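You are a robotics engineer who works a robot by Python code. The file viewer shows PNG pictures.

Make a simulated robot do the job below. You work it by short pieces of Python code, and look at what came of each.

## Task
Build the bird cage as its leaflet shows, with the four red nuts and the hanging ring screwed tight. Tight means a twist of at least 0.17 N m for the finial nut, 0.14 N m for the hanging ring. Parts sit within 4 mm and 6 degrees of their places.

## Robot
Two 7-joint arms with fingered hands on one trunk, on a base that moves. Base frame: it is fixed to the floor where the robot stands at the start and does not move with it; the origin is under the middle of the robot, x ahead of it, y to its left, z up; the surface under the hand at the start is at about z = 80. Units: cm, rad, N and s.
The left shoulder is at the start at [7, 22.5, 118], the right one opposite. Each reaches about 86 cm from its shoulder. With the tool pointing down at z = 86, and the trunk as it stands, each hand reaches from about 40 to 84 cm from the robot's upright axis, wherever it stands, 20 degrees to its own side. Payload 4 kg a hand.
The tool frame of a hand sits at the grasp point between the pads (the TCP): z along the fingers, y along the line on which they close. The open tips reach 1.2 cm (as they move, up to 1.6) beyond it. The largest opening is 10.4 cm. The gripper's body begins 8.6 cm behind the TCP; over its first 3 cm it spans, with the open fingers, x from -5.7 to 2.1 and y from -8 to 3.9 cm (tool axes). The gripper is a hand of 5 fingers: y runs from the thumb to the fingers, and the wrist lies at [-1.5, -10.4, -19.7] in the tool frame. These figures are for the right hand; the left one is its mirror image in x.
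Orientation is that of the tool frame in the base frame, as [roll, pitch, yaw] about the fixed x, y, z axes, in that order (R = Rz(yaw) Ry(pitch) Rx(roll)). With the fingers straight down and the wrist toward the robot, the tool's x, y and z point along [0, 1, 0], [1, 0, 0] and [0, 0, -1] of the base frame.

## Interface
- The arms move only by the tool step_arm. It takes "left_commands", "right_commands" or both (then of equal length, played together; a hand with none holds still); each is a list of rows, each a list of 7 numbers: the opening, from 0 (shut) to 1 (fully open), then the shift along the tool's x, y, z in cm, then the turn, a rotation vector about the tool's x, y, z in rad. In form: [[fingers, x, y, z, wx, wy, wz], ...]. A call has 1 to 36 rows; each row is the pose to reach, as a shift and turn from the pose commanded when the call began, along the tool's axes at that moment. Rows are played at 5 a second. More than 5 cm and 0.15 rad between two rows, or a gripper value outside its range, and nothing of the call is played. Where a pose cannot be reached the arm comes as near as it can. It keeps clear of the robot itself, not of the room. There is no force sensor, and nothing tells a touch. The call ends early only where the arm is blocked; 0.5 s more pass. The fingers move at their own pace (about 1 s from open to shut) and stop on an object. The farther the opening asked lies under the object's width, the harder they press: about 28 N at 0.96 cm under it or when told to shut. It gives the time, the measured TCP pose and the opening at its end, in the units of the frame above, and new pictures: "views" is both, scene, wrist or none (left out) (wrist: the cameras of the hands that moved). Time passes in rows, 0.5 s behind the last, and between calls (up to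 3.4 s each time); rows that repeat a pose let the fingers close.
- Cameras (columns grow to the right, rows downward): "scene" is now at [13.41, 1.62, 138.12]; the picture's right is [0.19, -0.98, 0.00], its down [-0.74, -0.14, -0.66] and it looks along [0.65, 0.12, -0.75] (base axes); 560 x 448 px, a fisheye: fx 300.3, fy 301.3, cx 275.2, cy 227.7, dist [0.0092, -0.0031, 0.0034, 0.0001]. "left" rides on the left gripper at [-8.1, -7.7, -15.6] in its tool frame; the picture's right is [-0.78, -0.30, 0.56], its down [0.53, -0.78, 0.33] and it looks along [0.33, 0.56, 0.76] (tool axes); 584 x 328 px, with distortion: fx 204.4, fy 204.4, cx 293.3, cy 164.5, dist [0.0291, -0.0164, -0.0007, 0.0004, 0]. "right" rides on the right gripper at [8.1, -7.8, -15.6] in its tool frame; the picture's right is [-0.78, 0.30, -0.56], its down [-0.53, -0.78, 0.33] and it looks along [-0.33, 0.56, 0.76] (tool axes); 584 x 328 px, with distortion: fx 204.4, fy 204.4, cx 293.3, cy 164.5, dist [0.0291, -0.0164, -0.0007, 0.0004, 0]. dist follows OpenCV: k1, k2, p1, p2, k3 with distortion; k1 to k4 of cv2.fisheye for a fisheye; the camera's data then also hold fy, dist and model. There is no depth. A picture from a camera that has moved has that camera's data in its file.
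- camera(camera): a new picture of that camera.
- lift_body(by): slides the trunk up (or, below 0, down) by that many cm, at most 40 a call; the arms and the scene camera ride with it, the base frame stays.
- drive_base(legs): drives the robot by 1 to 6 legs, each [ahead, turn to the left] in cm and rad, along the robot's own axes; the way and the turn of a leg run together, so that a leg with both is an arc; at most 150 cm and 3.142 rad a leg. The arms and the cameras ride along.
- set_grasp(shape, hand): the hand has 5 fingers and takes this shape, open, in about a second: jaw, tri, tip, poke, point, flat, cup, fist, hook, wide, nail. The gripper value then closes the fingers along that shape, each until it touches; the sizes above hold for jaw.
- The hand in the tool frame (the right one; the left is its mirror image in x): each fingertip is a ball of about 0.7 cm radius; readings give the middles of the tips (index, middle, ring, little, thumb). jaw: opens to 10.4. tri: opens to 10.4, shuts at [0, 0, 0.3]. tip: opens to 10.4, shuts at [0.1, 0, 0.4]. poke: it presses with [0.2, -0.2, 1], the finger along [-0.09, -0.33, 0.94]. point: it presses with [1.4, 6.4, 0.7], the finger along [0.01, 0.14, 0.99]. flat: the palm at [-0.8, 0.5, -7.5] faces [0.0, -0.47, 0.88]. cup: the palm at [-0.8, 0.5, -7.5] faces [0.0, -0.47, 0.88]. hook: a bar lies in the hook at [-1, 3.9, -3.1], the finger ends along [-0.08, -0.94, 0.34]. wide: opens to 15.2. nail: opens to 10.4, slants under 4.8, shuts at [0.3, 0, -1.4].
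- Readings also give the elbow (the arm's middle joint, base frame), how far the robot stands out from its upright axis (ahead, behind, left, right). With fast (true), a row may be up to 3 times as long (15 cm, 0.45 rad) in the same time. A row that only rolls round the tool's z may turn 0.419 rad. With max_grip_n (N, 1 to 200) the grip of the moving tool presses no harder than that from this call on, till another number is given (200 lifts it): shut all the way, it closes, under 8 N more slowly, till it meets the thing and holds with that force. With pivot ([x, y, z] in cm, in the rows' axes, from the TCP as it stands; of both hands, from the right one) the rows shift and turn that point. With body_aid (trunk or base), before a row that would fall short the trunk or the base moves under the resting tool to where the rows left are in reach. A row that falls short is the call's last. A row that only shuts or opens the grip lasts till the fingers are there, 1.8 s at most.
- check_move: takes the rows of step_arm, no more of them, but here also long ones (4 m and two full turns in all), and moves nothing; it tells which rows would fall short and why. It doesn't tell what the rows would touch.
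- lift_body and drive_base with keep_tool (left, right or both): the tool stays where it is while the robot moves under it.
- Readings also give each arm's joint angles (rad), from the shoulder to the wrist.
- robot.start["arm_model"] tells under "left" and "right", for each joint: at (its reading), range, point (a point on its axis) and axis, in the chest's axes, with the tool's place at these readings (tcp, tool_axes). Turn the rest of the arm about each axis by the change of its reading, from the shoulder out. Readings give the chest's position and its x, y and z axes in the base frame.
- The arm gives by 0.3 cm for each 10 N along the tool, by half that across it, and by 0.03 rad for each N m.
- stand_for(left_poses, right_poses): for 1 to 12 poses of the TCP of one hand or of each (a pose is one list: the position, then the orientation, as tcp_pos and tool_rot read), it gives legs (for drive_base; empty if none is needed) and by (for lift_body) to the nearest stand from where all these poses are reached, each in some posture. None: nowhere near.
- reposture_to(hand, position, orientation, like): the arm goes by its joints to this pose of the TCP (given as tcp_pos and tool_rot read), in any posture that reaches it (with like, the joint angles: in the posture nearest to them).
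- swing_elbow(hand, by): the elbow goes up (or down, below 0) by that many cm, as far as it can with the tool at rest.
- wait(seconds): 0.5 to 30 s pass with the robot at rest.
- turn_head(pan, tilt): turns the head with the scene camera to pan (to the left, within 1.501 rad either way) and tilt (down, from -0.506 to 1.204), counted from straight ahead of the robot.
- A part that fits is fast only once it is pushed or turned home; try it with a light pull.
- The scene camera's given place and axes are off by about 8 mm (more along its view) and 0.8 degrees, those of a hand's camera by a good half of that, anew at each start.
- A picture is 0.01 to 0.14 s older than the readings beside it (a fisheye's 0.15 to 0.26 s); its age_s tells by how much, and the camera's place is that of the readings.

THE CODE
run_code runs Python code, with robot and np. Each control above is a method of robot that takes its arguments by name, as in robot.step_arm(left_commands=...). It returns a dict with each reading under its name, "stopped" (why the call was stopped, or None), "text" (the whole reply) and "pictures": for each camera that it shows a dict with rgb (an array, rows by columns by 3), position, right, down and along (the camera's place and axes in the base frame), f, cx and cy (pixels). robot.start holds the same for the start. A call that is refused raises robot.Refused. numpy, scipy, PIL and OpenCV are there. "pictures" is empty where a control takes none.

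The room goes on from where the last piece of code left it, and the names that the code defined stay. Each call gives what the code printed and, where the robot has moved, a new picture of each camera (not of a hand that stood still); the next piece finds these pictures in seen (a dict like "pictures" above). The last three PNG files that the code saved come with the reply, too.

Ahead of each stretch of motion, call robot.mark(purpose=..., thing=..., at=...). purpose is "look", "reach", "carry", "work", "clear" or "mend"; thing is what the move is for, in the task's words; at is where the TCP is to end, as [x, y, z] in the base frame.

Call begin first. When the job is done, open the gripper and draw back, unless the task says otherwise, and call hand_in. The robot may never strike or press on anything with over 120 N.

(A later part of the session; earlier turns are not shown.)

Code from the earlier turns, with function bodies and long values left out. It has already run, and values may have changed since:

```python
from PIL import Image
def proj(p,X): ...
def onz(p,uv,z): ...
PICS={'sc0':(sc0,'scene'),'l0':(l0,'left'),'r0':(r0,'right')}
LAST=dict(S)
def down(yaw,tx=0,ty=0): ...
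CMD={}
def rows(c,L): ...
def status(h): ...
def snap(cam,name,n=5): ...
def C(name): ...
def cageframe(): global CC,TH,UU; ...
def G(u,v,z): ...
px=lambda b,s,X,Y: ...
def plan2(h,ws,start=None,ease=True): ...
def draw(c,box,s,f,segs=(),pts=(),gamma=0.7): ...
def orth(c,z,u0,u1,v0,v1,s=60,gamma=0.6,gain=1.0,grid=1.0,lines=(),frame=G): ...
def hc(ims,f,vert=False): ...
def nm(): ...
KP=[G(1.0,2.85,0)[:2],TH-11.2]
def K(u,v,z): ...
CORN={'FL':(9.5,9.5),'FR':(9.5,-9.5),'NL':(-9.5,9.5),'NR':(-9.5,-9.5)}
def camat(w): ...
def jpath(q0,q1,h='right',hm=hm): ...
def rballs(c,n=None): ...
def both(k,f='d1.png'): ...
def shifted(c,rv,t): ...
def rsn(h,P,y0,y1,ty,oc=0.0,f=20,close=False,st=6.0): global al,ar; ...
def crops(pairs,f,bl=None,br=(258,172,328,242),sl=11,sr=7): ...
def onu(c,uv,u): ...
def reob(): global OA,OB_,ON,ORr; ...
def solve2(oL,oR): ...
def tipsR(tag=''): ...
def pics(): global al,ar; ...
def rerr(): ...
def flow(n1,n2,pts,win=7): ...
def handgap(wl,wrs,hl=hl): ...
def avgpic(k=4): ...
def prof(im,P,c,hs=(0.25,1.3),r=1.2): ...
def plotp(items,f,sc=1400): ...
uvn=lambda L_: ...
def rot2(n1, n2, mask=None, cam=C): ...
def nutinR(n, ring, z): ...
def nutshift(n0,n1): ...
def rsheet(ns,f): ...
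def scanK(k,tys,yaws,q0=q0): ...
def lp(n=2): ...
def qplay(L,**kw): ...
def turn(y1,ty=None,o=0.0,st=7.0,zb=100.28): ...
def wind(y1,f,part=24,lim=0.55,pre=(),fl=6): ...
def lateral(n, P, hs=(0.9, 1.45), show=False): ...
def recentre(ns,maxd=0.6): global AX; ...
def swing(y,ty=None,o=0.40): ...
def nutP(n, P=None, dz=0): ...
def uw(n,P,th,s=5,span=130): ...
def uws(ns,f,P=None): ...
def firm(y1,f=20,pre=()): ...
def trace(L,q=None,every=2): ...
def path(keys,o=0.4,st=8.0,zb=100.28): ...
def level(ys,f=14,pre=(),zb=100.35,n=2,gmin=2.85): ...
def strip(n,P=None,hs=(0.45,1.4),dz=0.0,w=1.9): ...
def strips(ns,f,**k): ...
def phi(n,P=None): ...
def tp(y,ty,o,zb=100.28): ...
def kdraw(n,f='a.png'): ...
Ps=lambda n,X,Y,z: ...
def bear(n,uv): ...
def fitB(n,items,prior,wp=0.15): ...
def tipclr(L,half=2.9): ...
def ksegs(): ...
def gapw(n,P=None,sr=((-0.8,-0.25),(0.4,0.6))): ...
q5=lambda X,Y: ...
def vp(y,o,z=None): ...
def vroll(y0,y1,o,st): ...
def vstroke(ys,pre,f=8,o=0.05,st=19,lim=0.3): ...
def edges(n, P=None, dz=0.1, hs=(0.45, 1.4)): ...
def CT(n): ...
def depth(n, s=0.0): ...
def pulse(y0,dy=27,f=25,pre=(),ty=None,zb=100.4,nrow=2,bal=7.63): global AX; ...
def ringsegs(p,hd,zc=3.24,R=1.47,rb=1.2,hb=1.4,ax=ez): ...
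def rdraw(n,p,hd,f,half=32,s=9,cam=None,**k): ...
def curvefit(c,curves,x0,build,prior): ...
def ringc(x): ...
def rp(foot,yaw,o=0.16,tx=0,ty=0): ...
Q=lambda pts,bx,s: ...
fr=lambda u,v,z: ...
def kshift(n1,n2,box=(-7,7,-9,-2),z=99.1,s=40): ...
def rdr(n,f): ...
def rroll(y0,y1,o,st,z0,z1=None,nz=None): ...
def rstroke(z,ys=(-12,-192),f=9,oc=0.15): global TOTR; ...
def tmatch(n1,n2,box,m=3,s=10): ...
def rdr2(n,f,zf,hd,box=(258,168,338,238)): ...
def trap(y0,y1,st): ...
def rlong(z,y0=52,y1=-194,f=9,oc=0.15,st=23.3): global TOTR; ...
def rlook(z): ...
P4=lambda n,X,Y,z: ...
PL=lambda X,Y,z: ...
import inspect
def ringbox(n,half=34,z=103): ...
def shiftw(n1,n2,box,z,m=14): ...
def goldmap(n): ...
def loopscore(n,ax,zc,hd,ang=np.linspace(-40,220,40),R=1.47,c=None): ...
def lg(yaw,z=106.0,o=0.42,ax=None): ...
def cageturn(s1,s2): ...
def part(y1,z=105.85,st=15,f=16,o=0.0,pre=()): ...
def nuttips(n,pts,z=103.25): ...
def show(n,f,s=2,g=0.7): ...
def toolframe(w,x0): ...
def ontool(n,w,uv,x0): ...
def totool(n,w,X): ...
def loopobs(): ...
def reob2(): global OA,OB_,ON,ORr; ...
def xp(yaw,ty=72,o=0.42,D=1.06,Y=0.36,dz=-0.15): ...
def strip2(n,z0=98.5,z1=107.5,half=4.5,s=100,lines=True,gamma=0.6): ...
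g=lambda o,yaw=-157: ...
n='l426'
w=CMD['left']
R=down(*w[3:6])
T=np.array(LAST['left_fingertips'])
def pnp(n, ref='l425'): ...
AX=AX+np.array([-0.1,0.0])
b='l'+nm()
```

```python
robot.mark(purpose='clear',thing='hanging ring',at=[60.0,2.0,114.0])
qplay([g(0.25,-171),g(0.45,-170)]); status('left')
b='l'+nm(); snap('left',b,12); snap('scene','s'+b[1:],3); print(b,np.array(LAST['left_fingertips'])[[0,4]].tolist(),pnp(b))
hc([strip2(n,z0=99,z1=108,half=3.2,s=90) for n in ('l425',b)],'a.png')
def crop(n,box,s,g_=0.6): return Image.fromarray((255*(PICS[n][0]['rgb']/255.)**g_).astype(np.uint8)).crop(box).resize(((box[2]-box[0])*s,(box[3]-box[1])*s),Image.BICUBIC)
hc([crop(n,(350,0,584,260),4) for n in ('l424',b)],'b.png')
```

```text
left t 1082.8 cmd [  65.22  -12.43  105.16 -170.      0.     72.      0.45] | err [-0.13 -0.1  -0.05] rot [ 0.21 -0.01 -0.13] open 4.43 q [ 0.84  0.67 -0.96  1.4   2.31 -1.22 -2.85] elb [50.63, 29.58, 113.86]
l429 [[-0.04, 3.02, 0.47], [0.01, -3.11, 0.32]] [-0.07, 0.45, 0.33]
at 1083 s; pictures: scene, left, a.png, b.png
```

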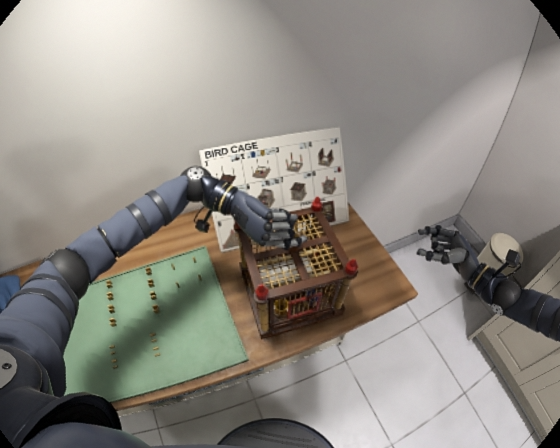

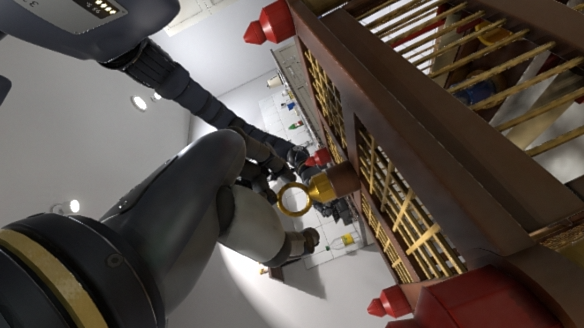

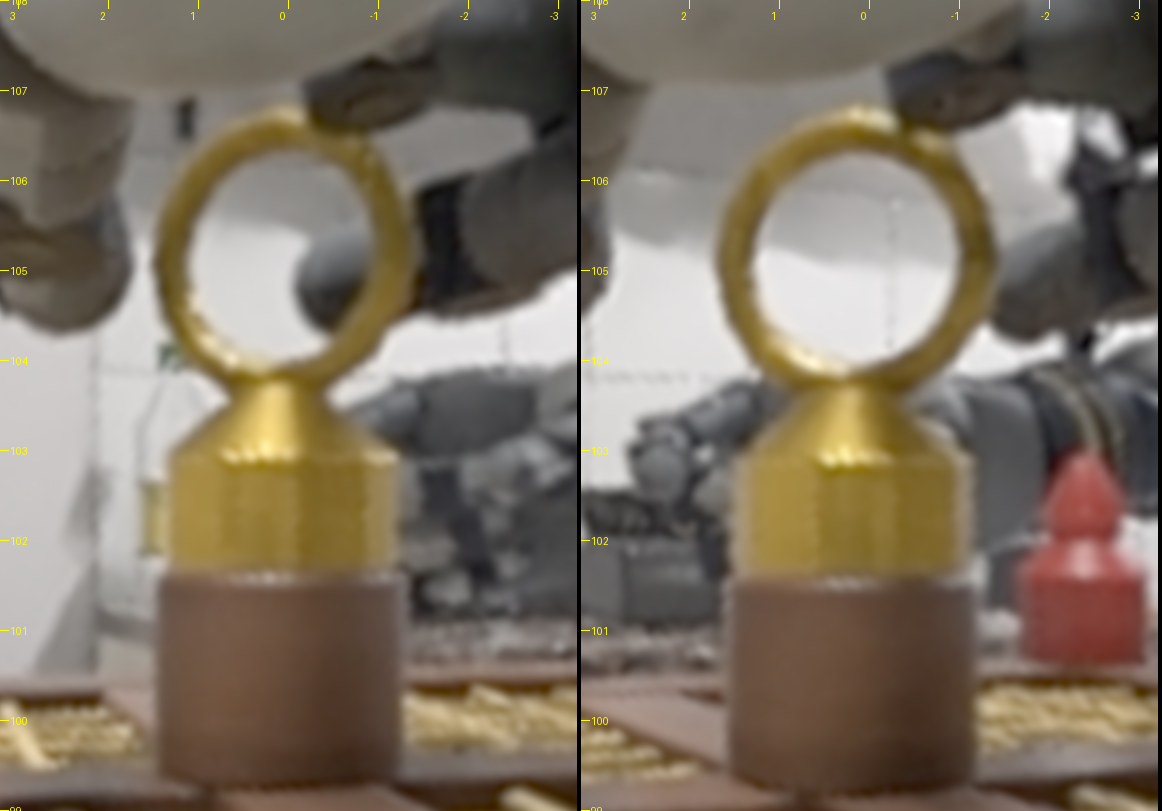

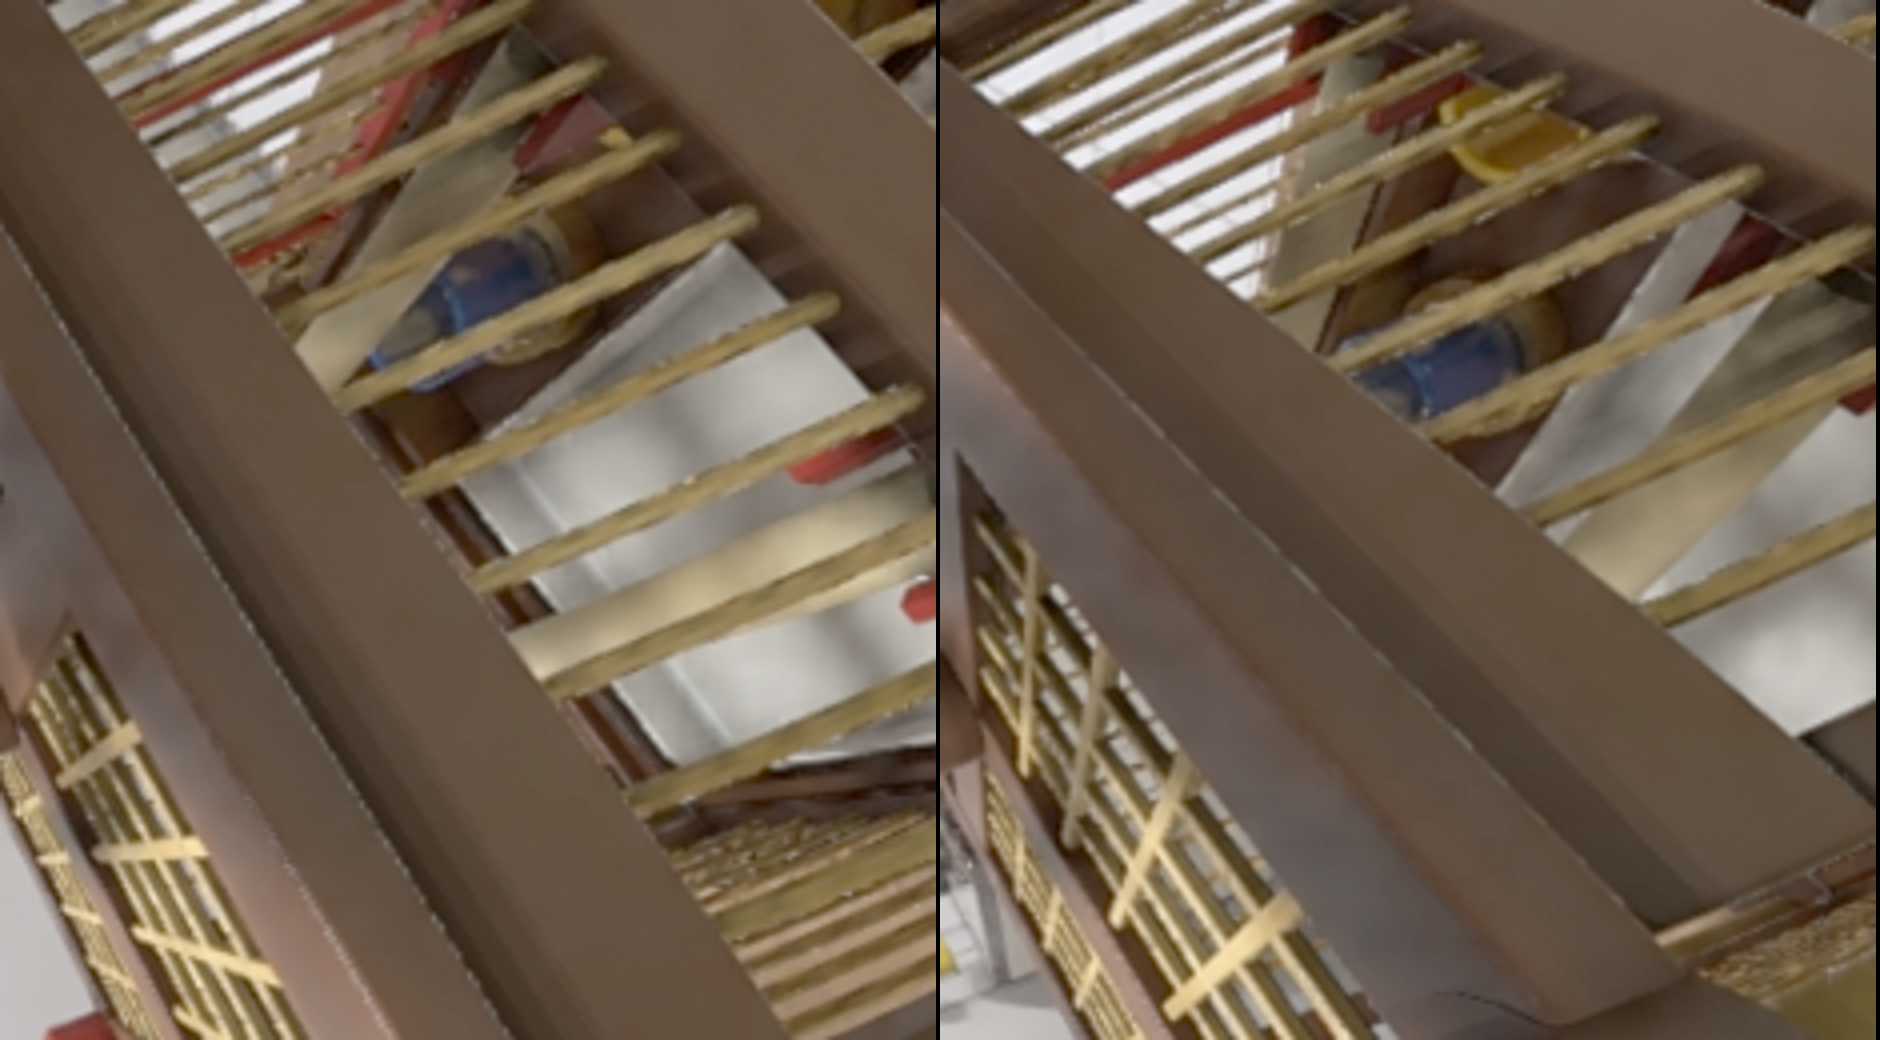

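```python
w=CMD['left']; fwd=np.array([-np.sin(np.radians(-168)),np.cos(np.radians(-168)),0])
ws=[dict(p=w[:3]-2.0*fwd+[0,0,2.6],yaw=-167,ty=68,o=0.5,v=1.3),dict(p=[62.0,-3.5,113.5],yaw=-156,ty=52,o=0.8,v=2.6),dict(p=[58.0,5.0,116.0],yaw=-146,ty=40,o=1.0,v=2.6)]
LP=plan2('left',ws); q=trace(LP,every=2); print(tipclr(LP,3.1)); t=robot.check_move(left_commands=rows(CMD['left'],LP))['text']; print(t[:120])
if t.startswith('every row'):
    robot.mark(purpose='clear',thing='bird cage',at=[58.0,5.0,116.0])
    qplay(LP,max_grip_n=200); status('left')
    b='l'+nm(); snap('left',b,12); snap('scene','s'+b[1:],12); snap('right','r'+b[1:],12); print(b)
    draw(C('s'+b[1:]),(195,120,385,350),5,'a.png',[],[],gamma=0.75); show(b,'b.png',3,0.6); show('r'+b[1:],'c.png',3,0.6)
```

```text
[-169.   -0.   70.] [ 0.74  0.64 -0.76  1.45  2.16 -1.29 -2.72] dq 0.20 mg 0.28 e 0.00 clr 1.8 loop0 elb [ 49.  29. 112.]
[-165.   -1.   66.] [ 0.66  0.64 -0.56  1.6   2.   -1.35 -2.48] dq 0.13 mg 0.52 e 0.00 clr 4.4 loop0 elb [ 48.  30. 110.]
[-159.   -1.   57.] [ 0.64  0.74 -0.48  1.79  1.93 -1.36 -2.18] dq 0.15 mg 0.65 e 0.00 clr 9.1 loop0 elb [ 47.  33. 112.]
[-154.   -0.   50.] [ 0.64  0.88 -0.43  1.94  1.94 -1.37 -1.93] dq 0.11 mg 0.57 e 0.00 clr 11.8 nutNL elb [ 46.  37. 115.]
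[-148.   -0.   43.] [ 0.59  1.03 -0.35  2.06  1.99 -1.36 -1.78] dq 0.08 mg 0.45 e 0.00 clr 14.2 nutNL elb [ 44.  41. 117.]
[-146.    0.   40.] [ 0.56  1.12 -0.3   2.11  2.03 -1.36 -1.72] dq 0.08 mg 0.41 e 0.00 clr 15.7 nutNL elb [ 43.  43. 119.]
['1.2loop0', '1.3loop0', '2.4loop1', '4.4loop1', '6.7loop1', '9.0loop1', '10.7nutNL', '11.4nutNL', '12.4nutNL', '13.7nutNL']
every row is in reach
left fingertips at the last pose, as now bent (base frame): [[55.6, 3.0, 115.7], [57.0, 7.1, 120.1
left t 1085.4 cmd [  58.    5.  116. -146.    0.   40.    1.] | err [ 0.12 -0.06 -0.24] rot [ 0.05 -0.16 -0.13] open 9.92 q [ 1.01  1.34 -0.91  2.11  2.22 -1.12 -1.88] elb [42.63, 45.58, 126.85]
l430
at 1085 s; pictures: scene, left, a.png, b.png, c.png
```

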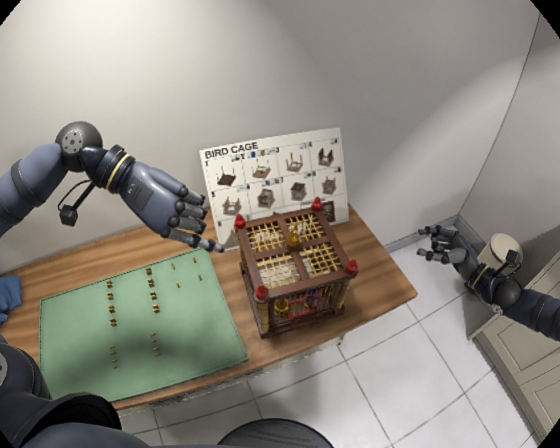

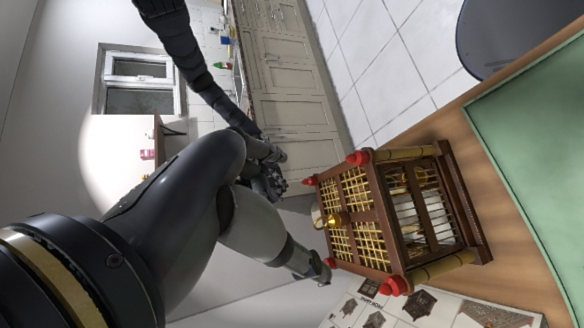

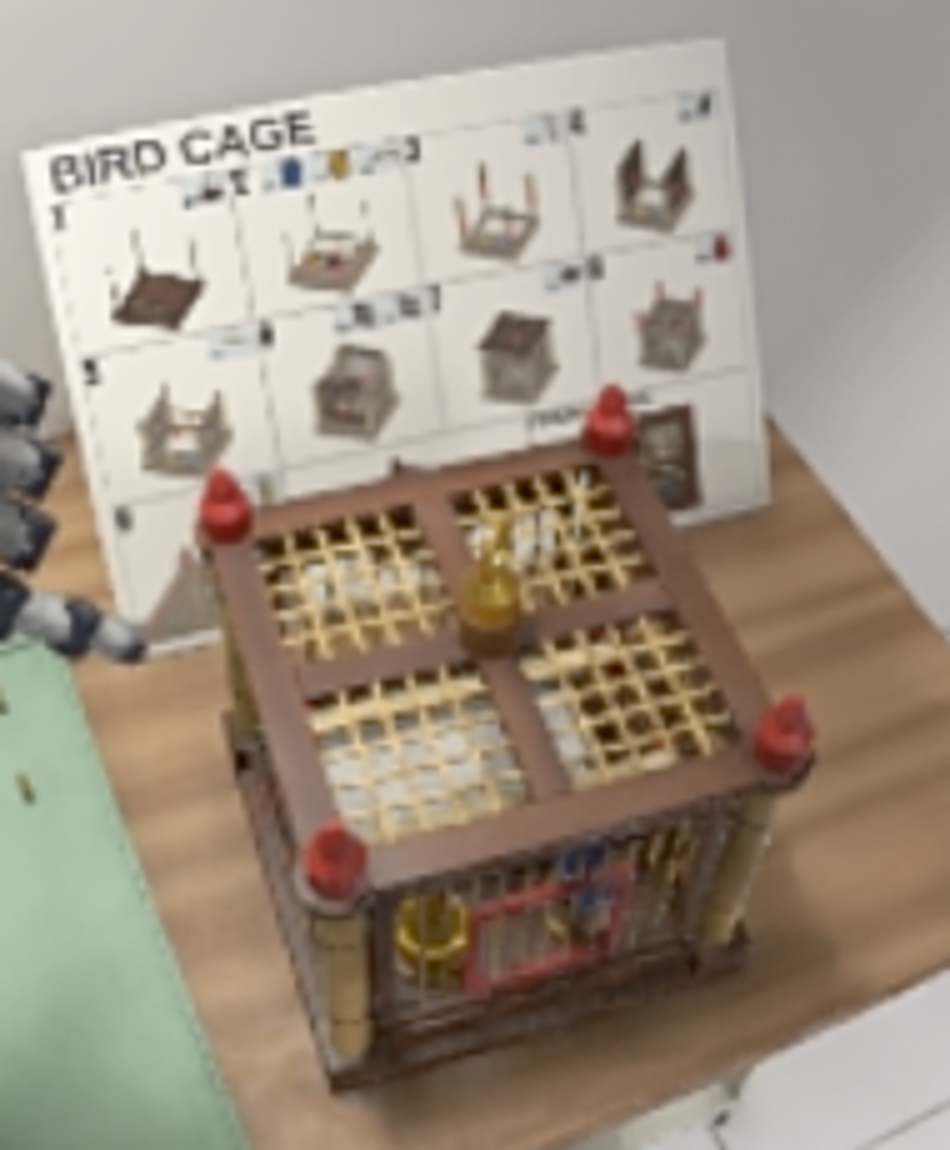

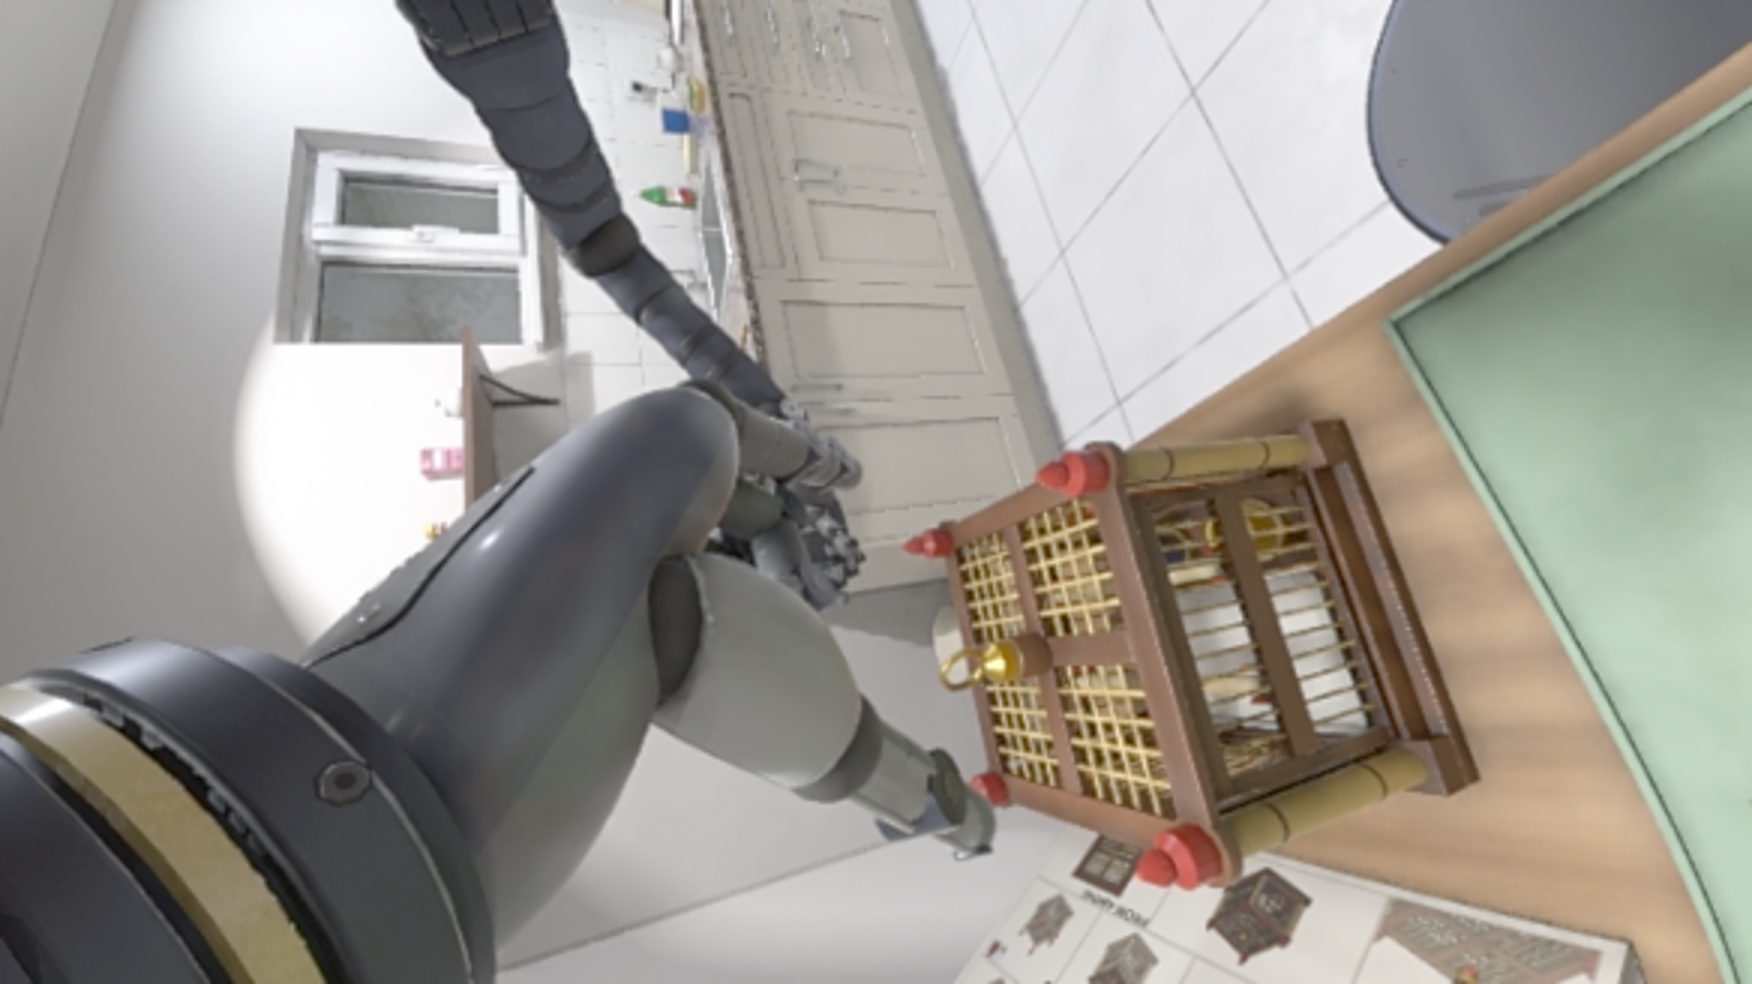

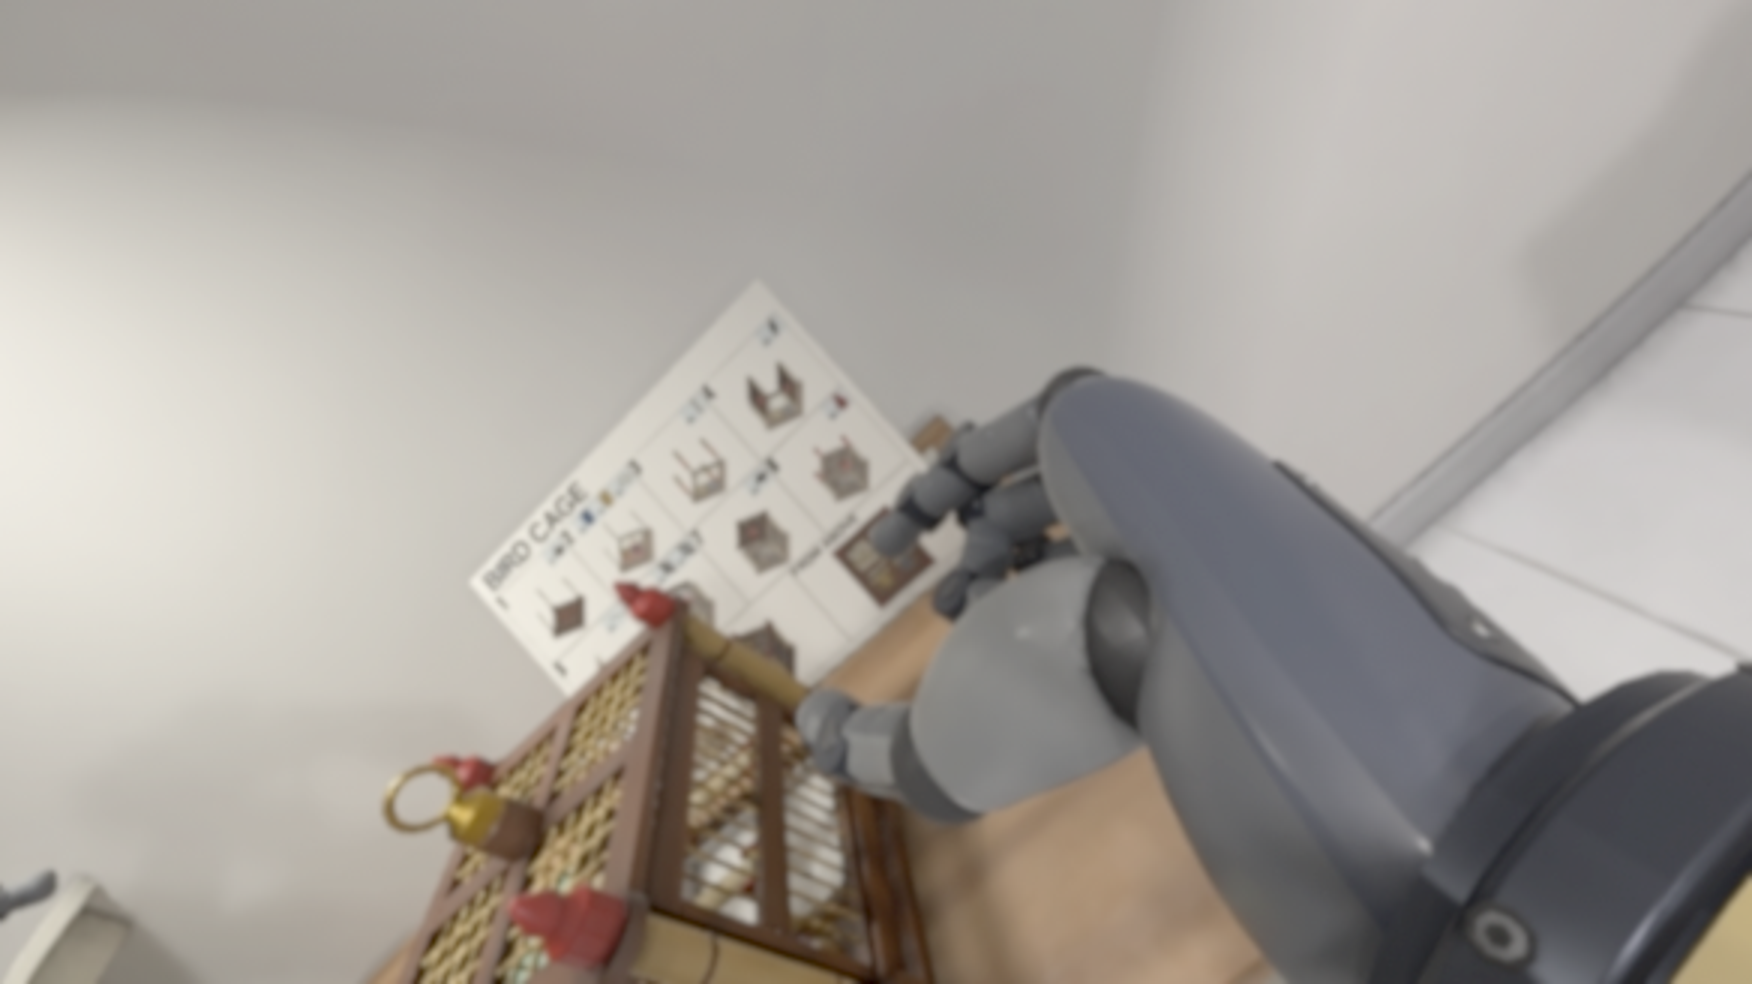

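```python
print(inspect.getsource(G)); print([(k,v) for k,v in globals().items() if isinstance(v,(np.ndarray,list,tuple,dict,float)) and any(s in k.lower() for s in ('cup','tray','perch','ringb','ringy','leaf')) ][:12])
KP[0]=np.array([64.95,-11.7]); KP[1]=11.0
ims=[orth(CT('l423'),z,-10,10,-10,10,s=40,frame=K,gamma=0.5) for z in (82.0,85.0)]
hc(ims,'a.png')
ims=[orth(CT('l424'),z,-10,10,-10,10,s=40,frame=K,gamma=0.5) for z in (82.0,)]+[orth(CT('l430'),82.0,-11,11,-11,11,s=36,frame=K,gamma=0.5)]
hc(ims,'b.png')
print(list(PICS)[:330])
```

```text
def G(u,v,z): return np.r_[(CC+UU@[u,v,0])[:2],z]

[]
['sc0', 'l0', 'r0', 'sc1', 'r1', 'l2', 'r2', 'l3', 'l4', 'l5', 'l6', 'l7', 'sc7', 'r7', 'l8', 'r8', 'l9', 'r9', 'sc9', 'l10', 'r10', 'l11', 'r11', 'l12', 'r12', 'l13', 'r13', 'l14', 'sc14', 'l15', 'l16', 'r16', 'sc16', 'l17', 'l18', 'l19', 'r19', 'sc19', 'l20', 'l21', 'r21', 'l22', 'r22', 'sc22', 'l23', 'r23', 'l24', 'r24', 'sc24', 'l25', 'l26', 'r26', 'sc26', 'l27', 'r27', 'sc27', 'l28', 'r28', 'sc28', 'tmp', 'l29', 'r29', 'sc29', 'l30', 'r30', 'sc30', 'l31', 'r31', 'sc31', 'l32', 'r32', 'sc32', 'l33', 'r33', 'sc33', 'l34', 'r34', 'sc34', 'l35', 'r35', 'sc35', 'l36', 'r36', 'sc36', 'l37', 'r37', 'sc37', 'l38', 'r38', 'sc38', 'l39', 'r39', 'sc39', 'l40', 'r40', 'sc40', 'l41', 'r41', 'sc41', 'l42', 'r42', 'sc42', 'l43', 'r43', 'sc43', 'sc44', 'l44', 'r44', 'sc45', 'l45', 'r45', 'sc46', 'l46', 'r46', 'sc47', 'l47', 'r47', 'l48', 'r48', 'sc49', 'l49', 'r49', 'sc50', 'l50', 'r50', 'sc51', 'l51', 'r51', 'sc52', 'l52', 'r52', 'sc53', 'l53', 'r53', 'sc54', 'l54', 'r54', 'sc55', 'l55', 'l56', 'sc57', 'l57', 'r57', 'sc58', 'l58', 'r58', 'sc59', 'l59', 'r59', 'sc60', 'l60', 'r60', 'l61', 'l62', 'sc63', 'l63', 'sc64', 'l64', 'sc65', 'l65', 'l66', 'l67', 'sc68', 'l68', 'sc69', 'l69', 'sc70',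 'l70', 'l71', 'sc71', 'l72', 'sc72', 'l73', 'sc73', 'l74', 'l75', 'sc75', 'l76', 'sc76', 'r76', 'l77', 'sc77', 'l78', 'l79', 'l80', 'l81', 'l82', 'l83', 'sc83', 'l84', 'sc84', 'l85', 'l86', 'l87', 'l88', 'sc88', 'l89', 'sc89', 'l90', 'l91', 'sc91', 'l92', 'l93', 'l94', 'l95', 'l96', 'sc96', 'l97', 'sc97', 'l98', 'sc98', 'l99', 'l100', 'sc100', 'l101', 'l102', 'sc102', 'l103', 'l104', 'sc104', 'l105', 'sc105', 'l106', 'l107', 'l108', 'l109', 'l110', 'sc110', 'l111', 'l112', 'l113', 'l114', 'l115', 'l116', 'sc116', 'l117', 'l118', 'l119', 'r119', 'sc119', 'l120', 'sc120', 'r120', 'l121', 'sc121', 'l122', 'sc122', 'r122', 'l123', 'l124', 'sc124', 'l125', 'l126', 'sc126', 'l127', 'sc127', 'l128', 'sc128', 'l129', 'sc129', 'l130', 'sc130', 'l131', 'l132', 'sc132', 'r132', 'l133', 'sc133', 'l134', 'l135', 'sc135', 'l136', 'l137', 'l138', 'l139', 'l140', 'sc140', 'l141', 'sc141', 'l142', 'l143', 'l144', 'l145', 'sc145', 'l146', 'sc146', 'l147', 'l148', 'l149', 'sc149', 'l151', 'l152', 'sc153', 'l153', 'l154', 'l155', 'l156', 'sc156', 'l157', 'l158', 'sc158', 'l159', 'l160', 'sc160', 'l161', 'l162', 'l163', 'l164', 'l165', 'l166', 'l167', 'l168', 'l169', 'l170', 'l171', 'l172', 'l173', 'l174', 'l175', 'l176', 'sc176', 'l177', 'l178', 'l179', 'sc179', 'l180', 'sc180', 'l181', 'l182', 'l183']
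at 1085 s; pictures: a.png, b.png
```

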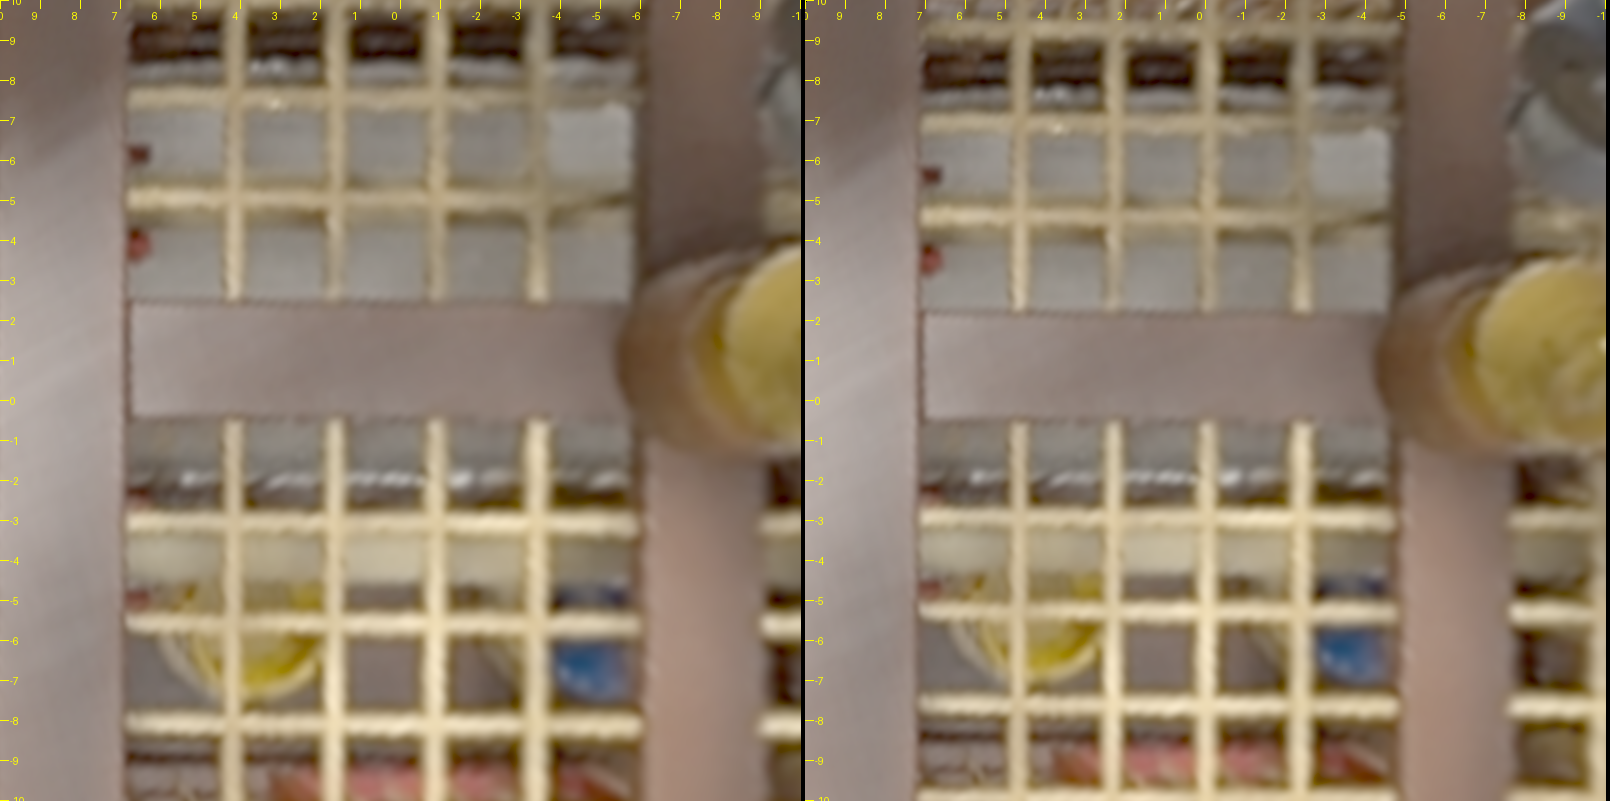

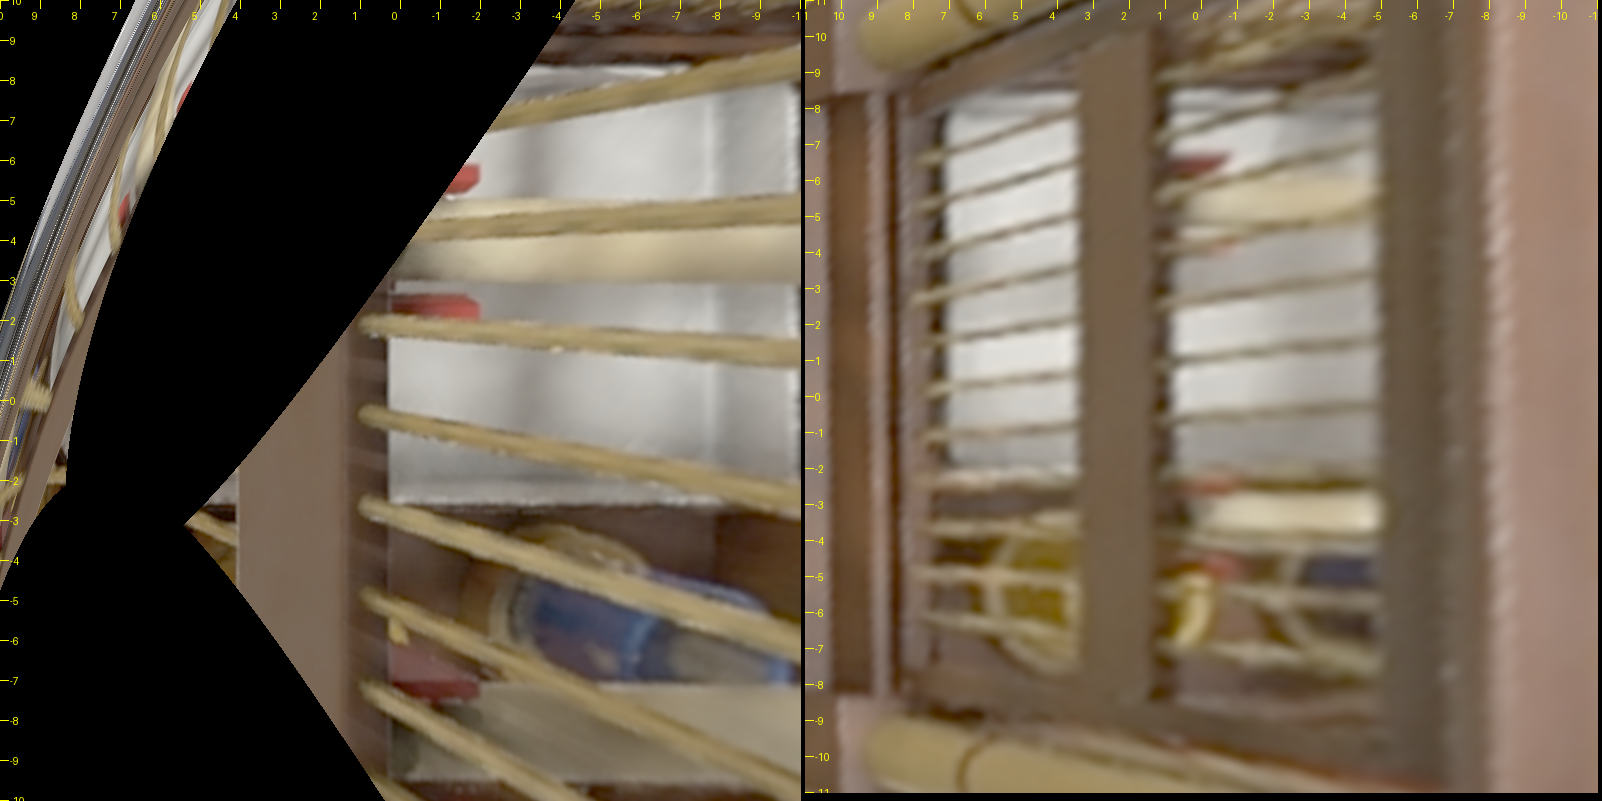

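```python
print(CC,UU)
cand=[]
for n,(p,c) in PICS.items():
    if c in ('left','right') and n[1:].isdigit() and 40<int(n[1:])<215:
        P=np.array(p['position']); d=np.linalg.norm(P[:2]-np.array(CC)[:2]); al=np.array(p['along']); v=G(0,0,83)-P; cs=al@v/np.linalg.norm(v)
        if d<22 and cs>0.8: cand.append((n,P.round(0).tolist(),round(cs,2)))
print(cand)
c0,c1=C('sc0'),C('s430'); I0=Image.fromarray(c0['rgb'].astype(np.uint8)).resize((1120,896),Image.BICUBIC); I0.save('a.png')
print(np.round(c0['position'],1),np.round(c1['position'],1))
```

```text
[ 64.45 -11.73  83.37] [[ 0.94 -0.33  0.  ]
 [ 0.33  0.94  0.  ]
 [ 0.    0.    1.  ]]
[('l43', [72.0, 5.0, 123.0], np.float64(0.83)), ('l44', [72.0, 5.0, 123.0], np.float64(0.83)), ('l68', [47.0, -16.0, 131.0], np.float64(0.91)), ('l69', [47.0, -16.0, 130.0], np.float64(0.91)), ('l70', [47.0, -16.0, 129.0], np.float64(0.91)), ('l71', [47.0, -16.0, 113.0], np.float64(0.93)), ('l72', [47.0, -16.0, 124.0], np.float64(0.92)), ('l89', [51.0, 3.0, 115.0], np.float64(0.98)), ('l90', [50.0, 3.0, 114.0], np.float64(0.98)), ('l91', [50.0, 3.0, 119.0], np.float64(0.96)), ('l96', [62.0, -21.0, 109.0], np.float64(0.89)), ('l97', [62.0, -21.0, 106.0], np.float64(0.91)), ('l98', [62.0, -21.0, 117.0], np.float64(0.87)), ('l100', [56.0, -23.0, 108.0], np.float64(0.97)), ('l101', [55.0, -23.0, 107.0], np.float64(0.98)), ('l102', [55.0, -23.0, 118.0], np.float64(0.93)), ('l104', [51.0, -25.0, 133.0], np.float64(0.93)), ('l105', [50.0, -26.0, 115.0], np.float64(0.98)), ('l106', [50.0, -26.0, 114.0], np.float64(0.97)), ('l107', [50.0, -26.0, 113.0], np.float64(0.98)), ('l108', [50.0, -26.0, 118.0], np.float64(0.96)), ('l119', [59.0, -22.0, 119.0], np.float64(0.91)), ('l120', [60.0, -23.0, 118.0], np.float64(0.91)), ('l121', [60.0, -23.0, 117.0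], np.float64(0.92)), ('l122', [60.0, -22.0, 116.0], np.float64(0.92)), ('l123', [60.0, -22.0, 121.0], np.float64(0.9)), ('l129', [58.0, 1.0, 116.0], np.float64(0.85)), ('l138', [63.0, 9.0, 116.0], np.float64(0.97)), ('l141', [61.0, 8.0, 116.0], np.float64(0.95)), ('l142', [61.0, 8.0, 116.0], np.float64(0.95)), ('l143', [64.0, 10.0, 116.0], np.float64(0.98)), ('l153', [62.0, 8.0, 116.0], np.float64(0.95)), ('l160', [51.0, -17.0, 120.0], np.float64(0.87)), ('l161', [51.0, -17.0, 118.0], np.float64(0.88)), ('l162', [51.0, -17.0, 117.0], np.float64(0.88)), ('l167', [51.0, 6.0, 116.0], np.float64(0.88)), ('l173', [53.0, 6.0, 116.0], np.float64(0.87)), ('l174', [55.0, 6.0, 116.0], np.float64(0.83)), ('l175', [56.0, 5.0, 116.0], np.float64(0.83)), ('l189', [48.0, -20.0, 116.0], np.float64(0.81)), ('l194', [76.0, -28.0, 120.0], np.float64(0.88)), ('l195', [77.0, -28.0, 118.0], np.float64(0.88)), ('l196', [76.0, -28.0, 117.0], np.float64(0.88)), ('l197', [77.0, -28.0, 117.0], np.float64(0.88)), ('l198', [71.0, -6.0, 116.0], np.float64(0.82)), ('l199', [71.0, -6.0, 116.0], np.float64(0.83)), ('l200', [71.0, -6.0, 116.0], np.float64(0.83)), ('l201', [71.0, -6.0, 116.0], np.float64(0.83)), ('l202', [71.0, -6.0, 116.0], np.float64(0.83)), ('l206', [71.0, -6.0, 116.0], np.float64(0.83)), ('l211', [71.0, -6.0, 116.0], np.float64(0.83)), ('l214', [71.0, -6.0, 116.0], np.float64(0.83))]
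[ 13.6   2.  137.4] [ 25.4  -4.  150.3]
at 1085 s; pictures: a.png
```

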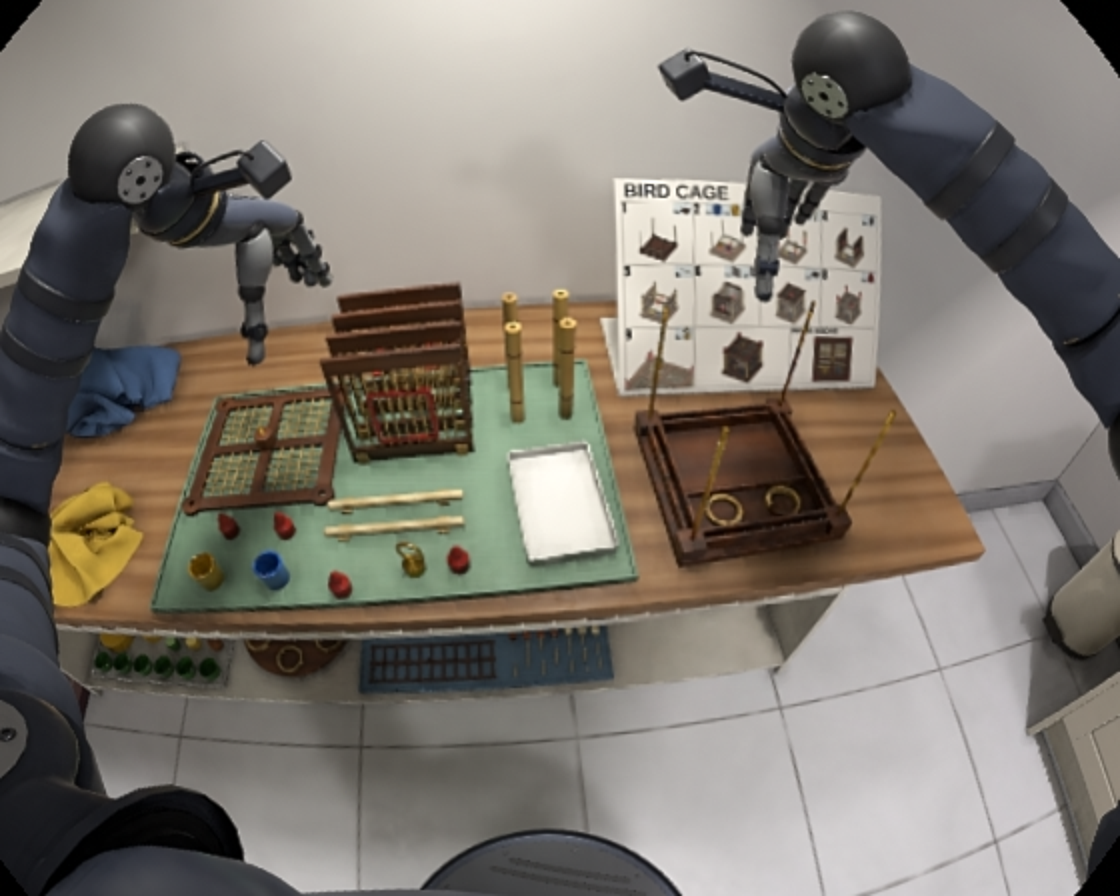

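```python
hc([orth(C('l143'),82.0,-10,10,-10,10,s=36,frame=G,gamma=0.5),orth(CT('l430'),82.0,-10,10,-10,10,s=36,frame=K,gamma=0.5)],'a.png')
hc([orth(C('l206'),82.0,-10,10,-10,10,s=36,frame=G,gamma=0.5),orth(C('l214'),82.0,-10,10,-10,10,s=36,frame=G,gamma=0.5)],'b.png')
print('leaflet then',onz(c0,np.array([620,394])/2-.25,80).round(1),onz(c0,np.array([875,387])/2-.25,80).round(1),'now',onz(c1,px((195,120),5,128,657),80).round(1),onz(c1,px((195,120),5,770,503),80).round(1))
print('mat corner then',onz(c0,np.array([584,363])/2-.25,80.3).round(1),onz(c0,np.array([636,579])/2-.25,80.3).round(1),'now',onz(C('s407'),np.array([413,492])/2-.25,80.3).round(1),onz(C('s407'),np.array([500,717])/2-.25,80.3).round(1))
Image.fromarray(c1['rgb'].astype(np.uint8)).resize((1120,896),Image.BICUBIC).save('c.png')
```

```text
leaflet then [77.8  4.9 80. ] [ 88.9 -36.   80. ] now [80.7  6.8 80. ] [ 88.9 -34.8  80. ]
mat corner then [83.2 11.  80.3] [48.  -0.5 80.3] now [83.  11.  80.3] [47.5 -0.1 80.3]
at 1085 s; pictures: a.png, b.png, c.png
```

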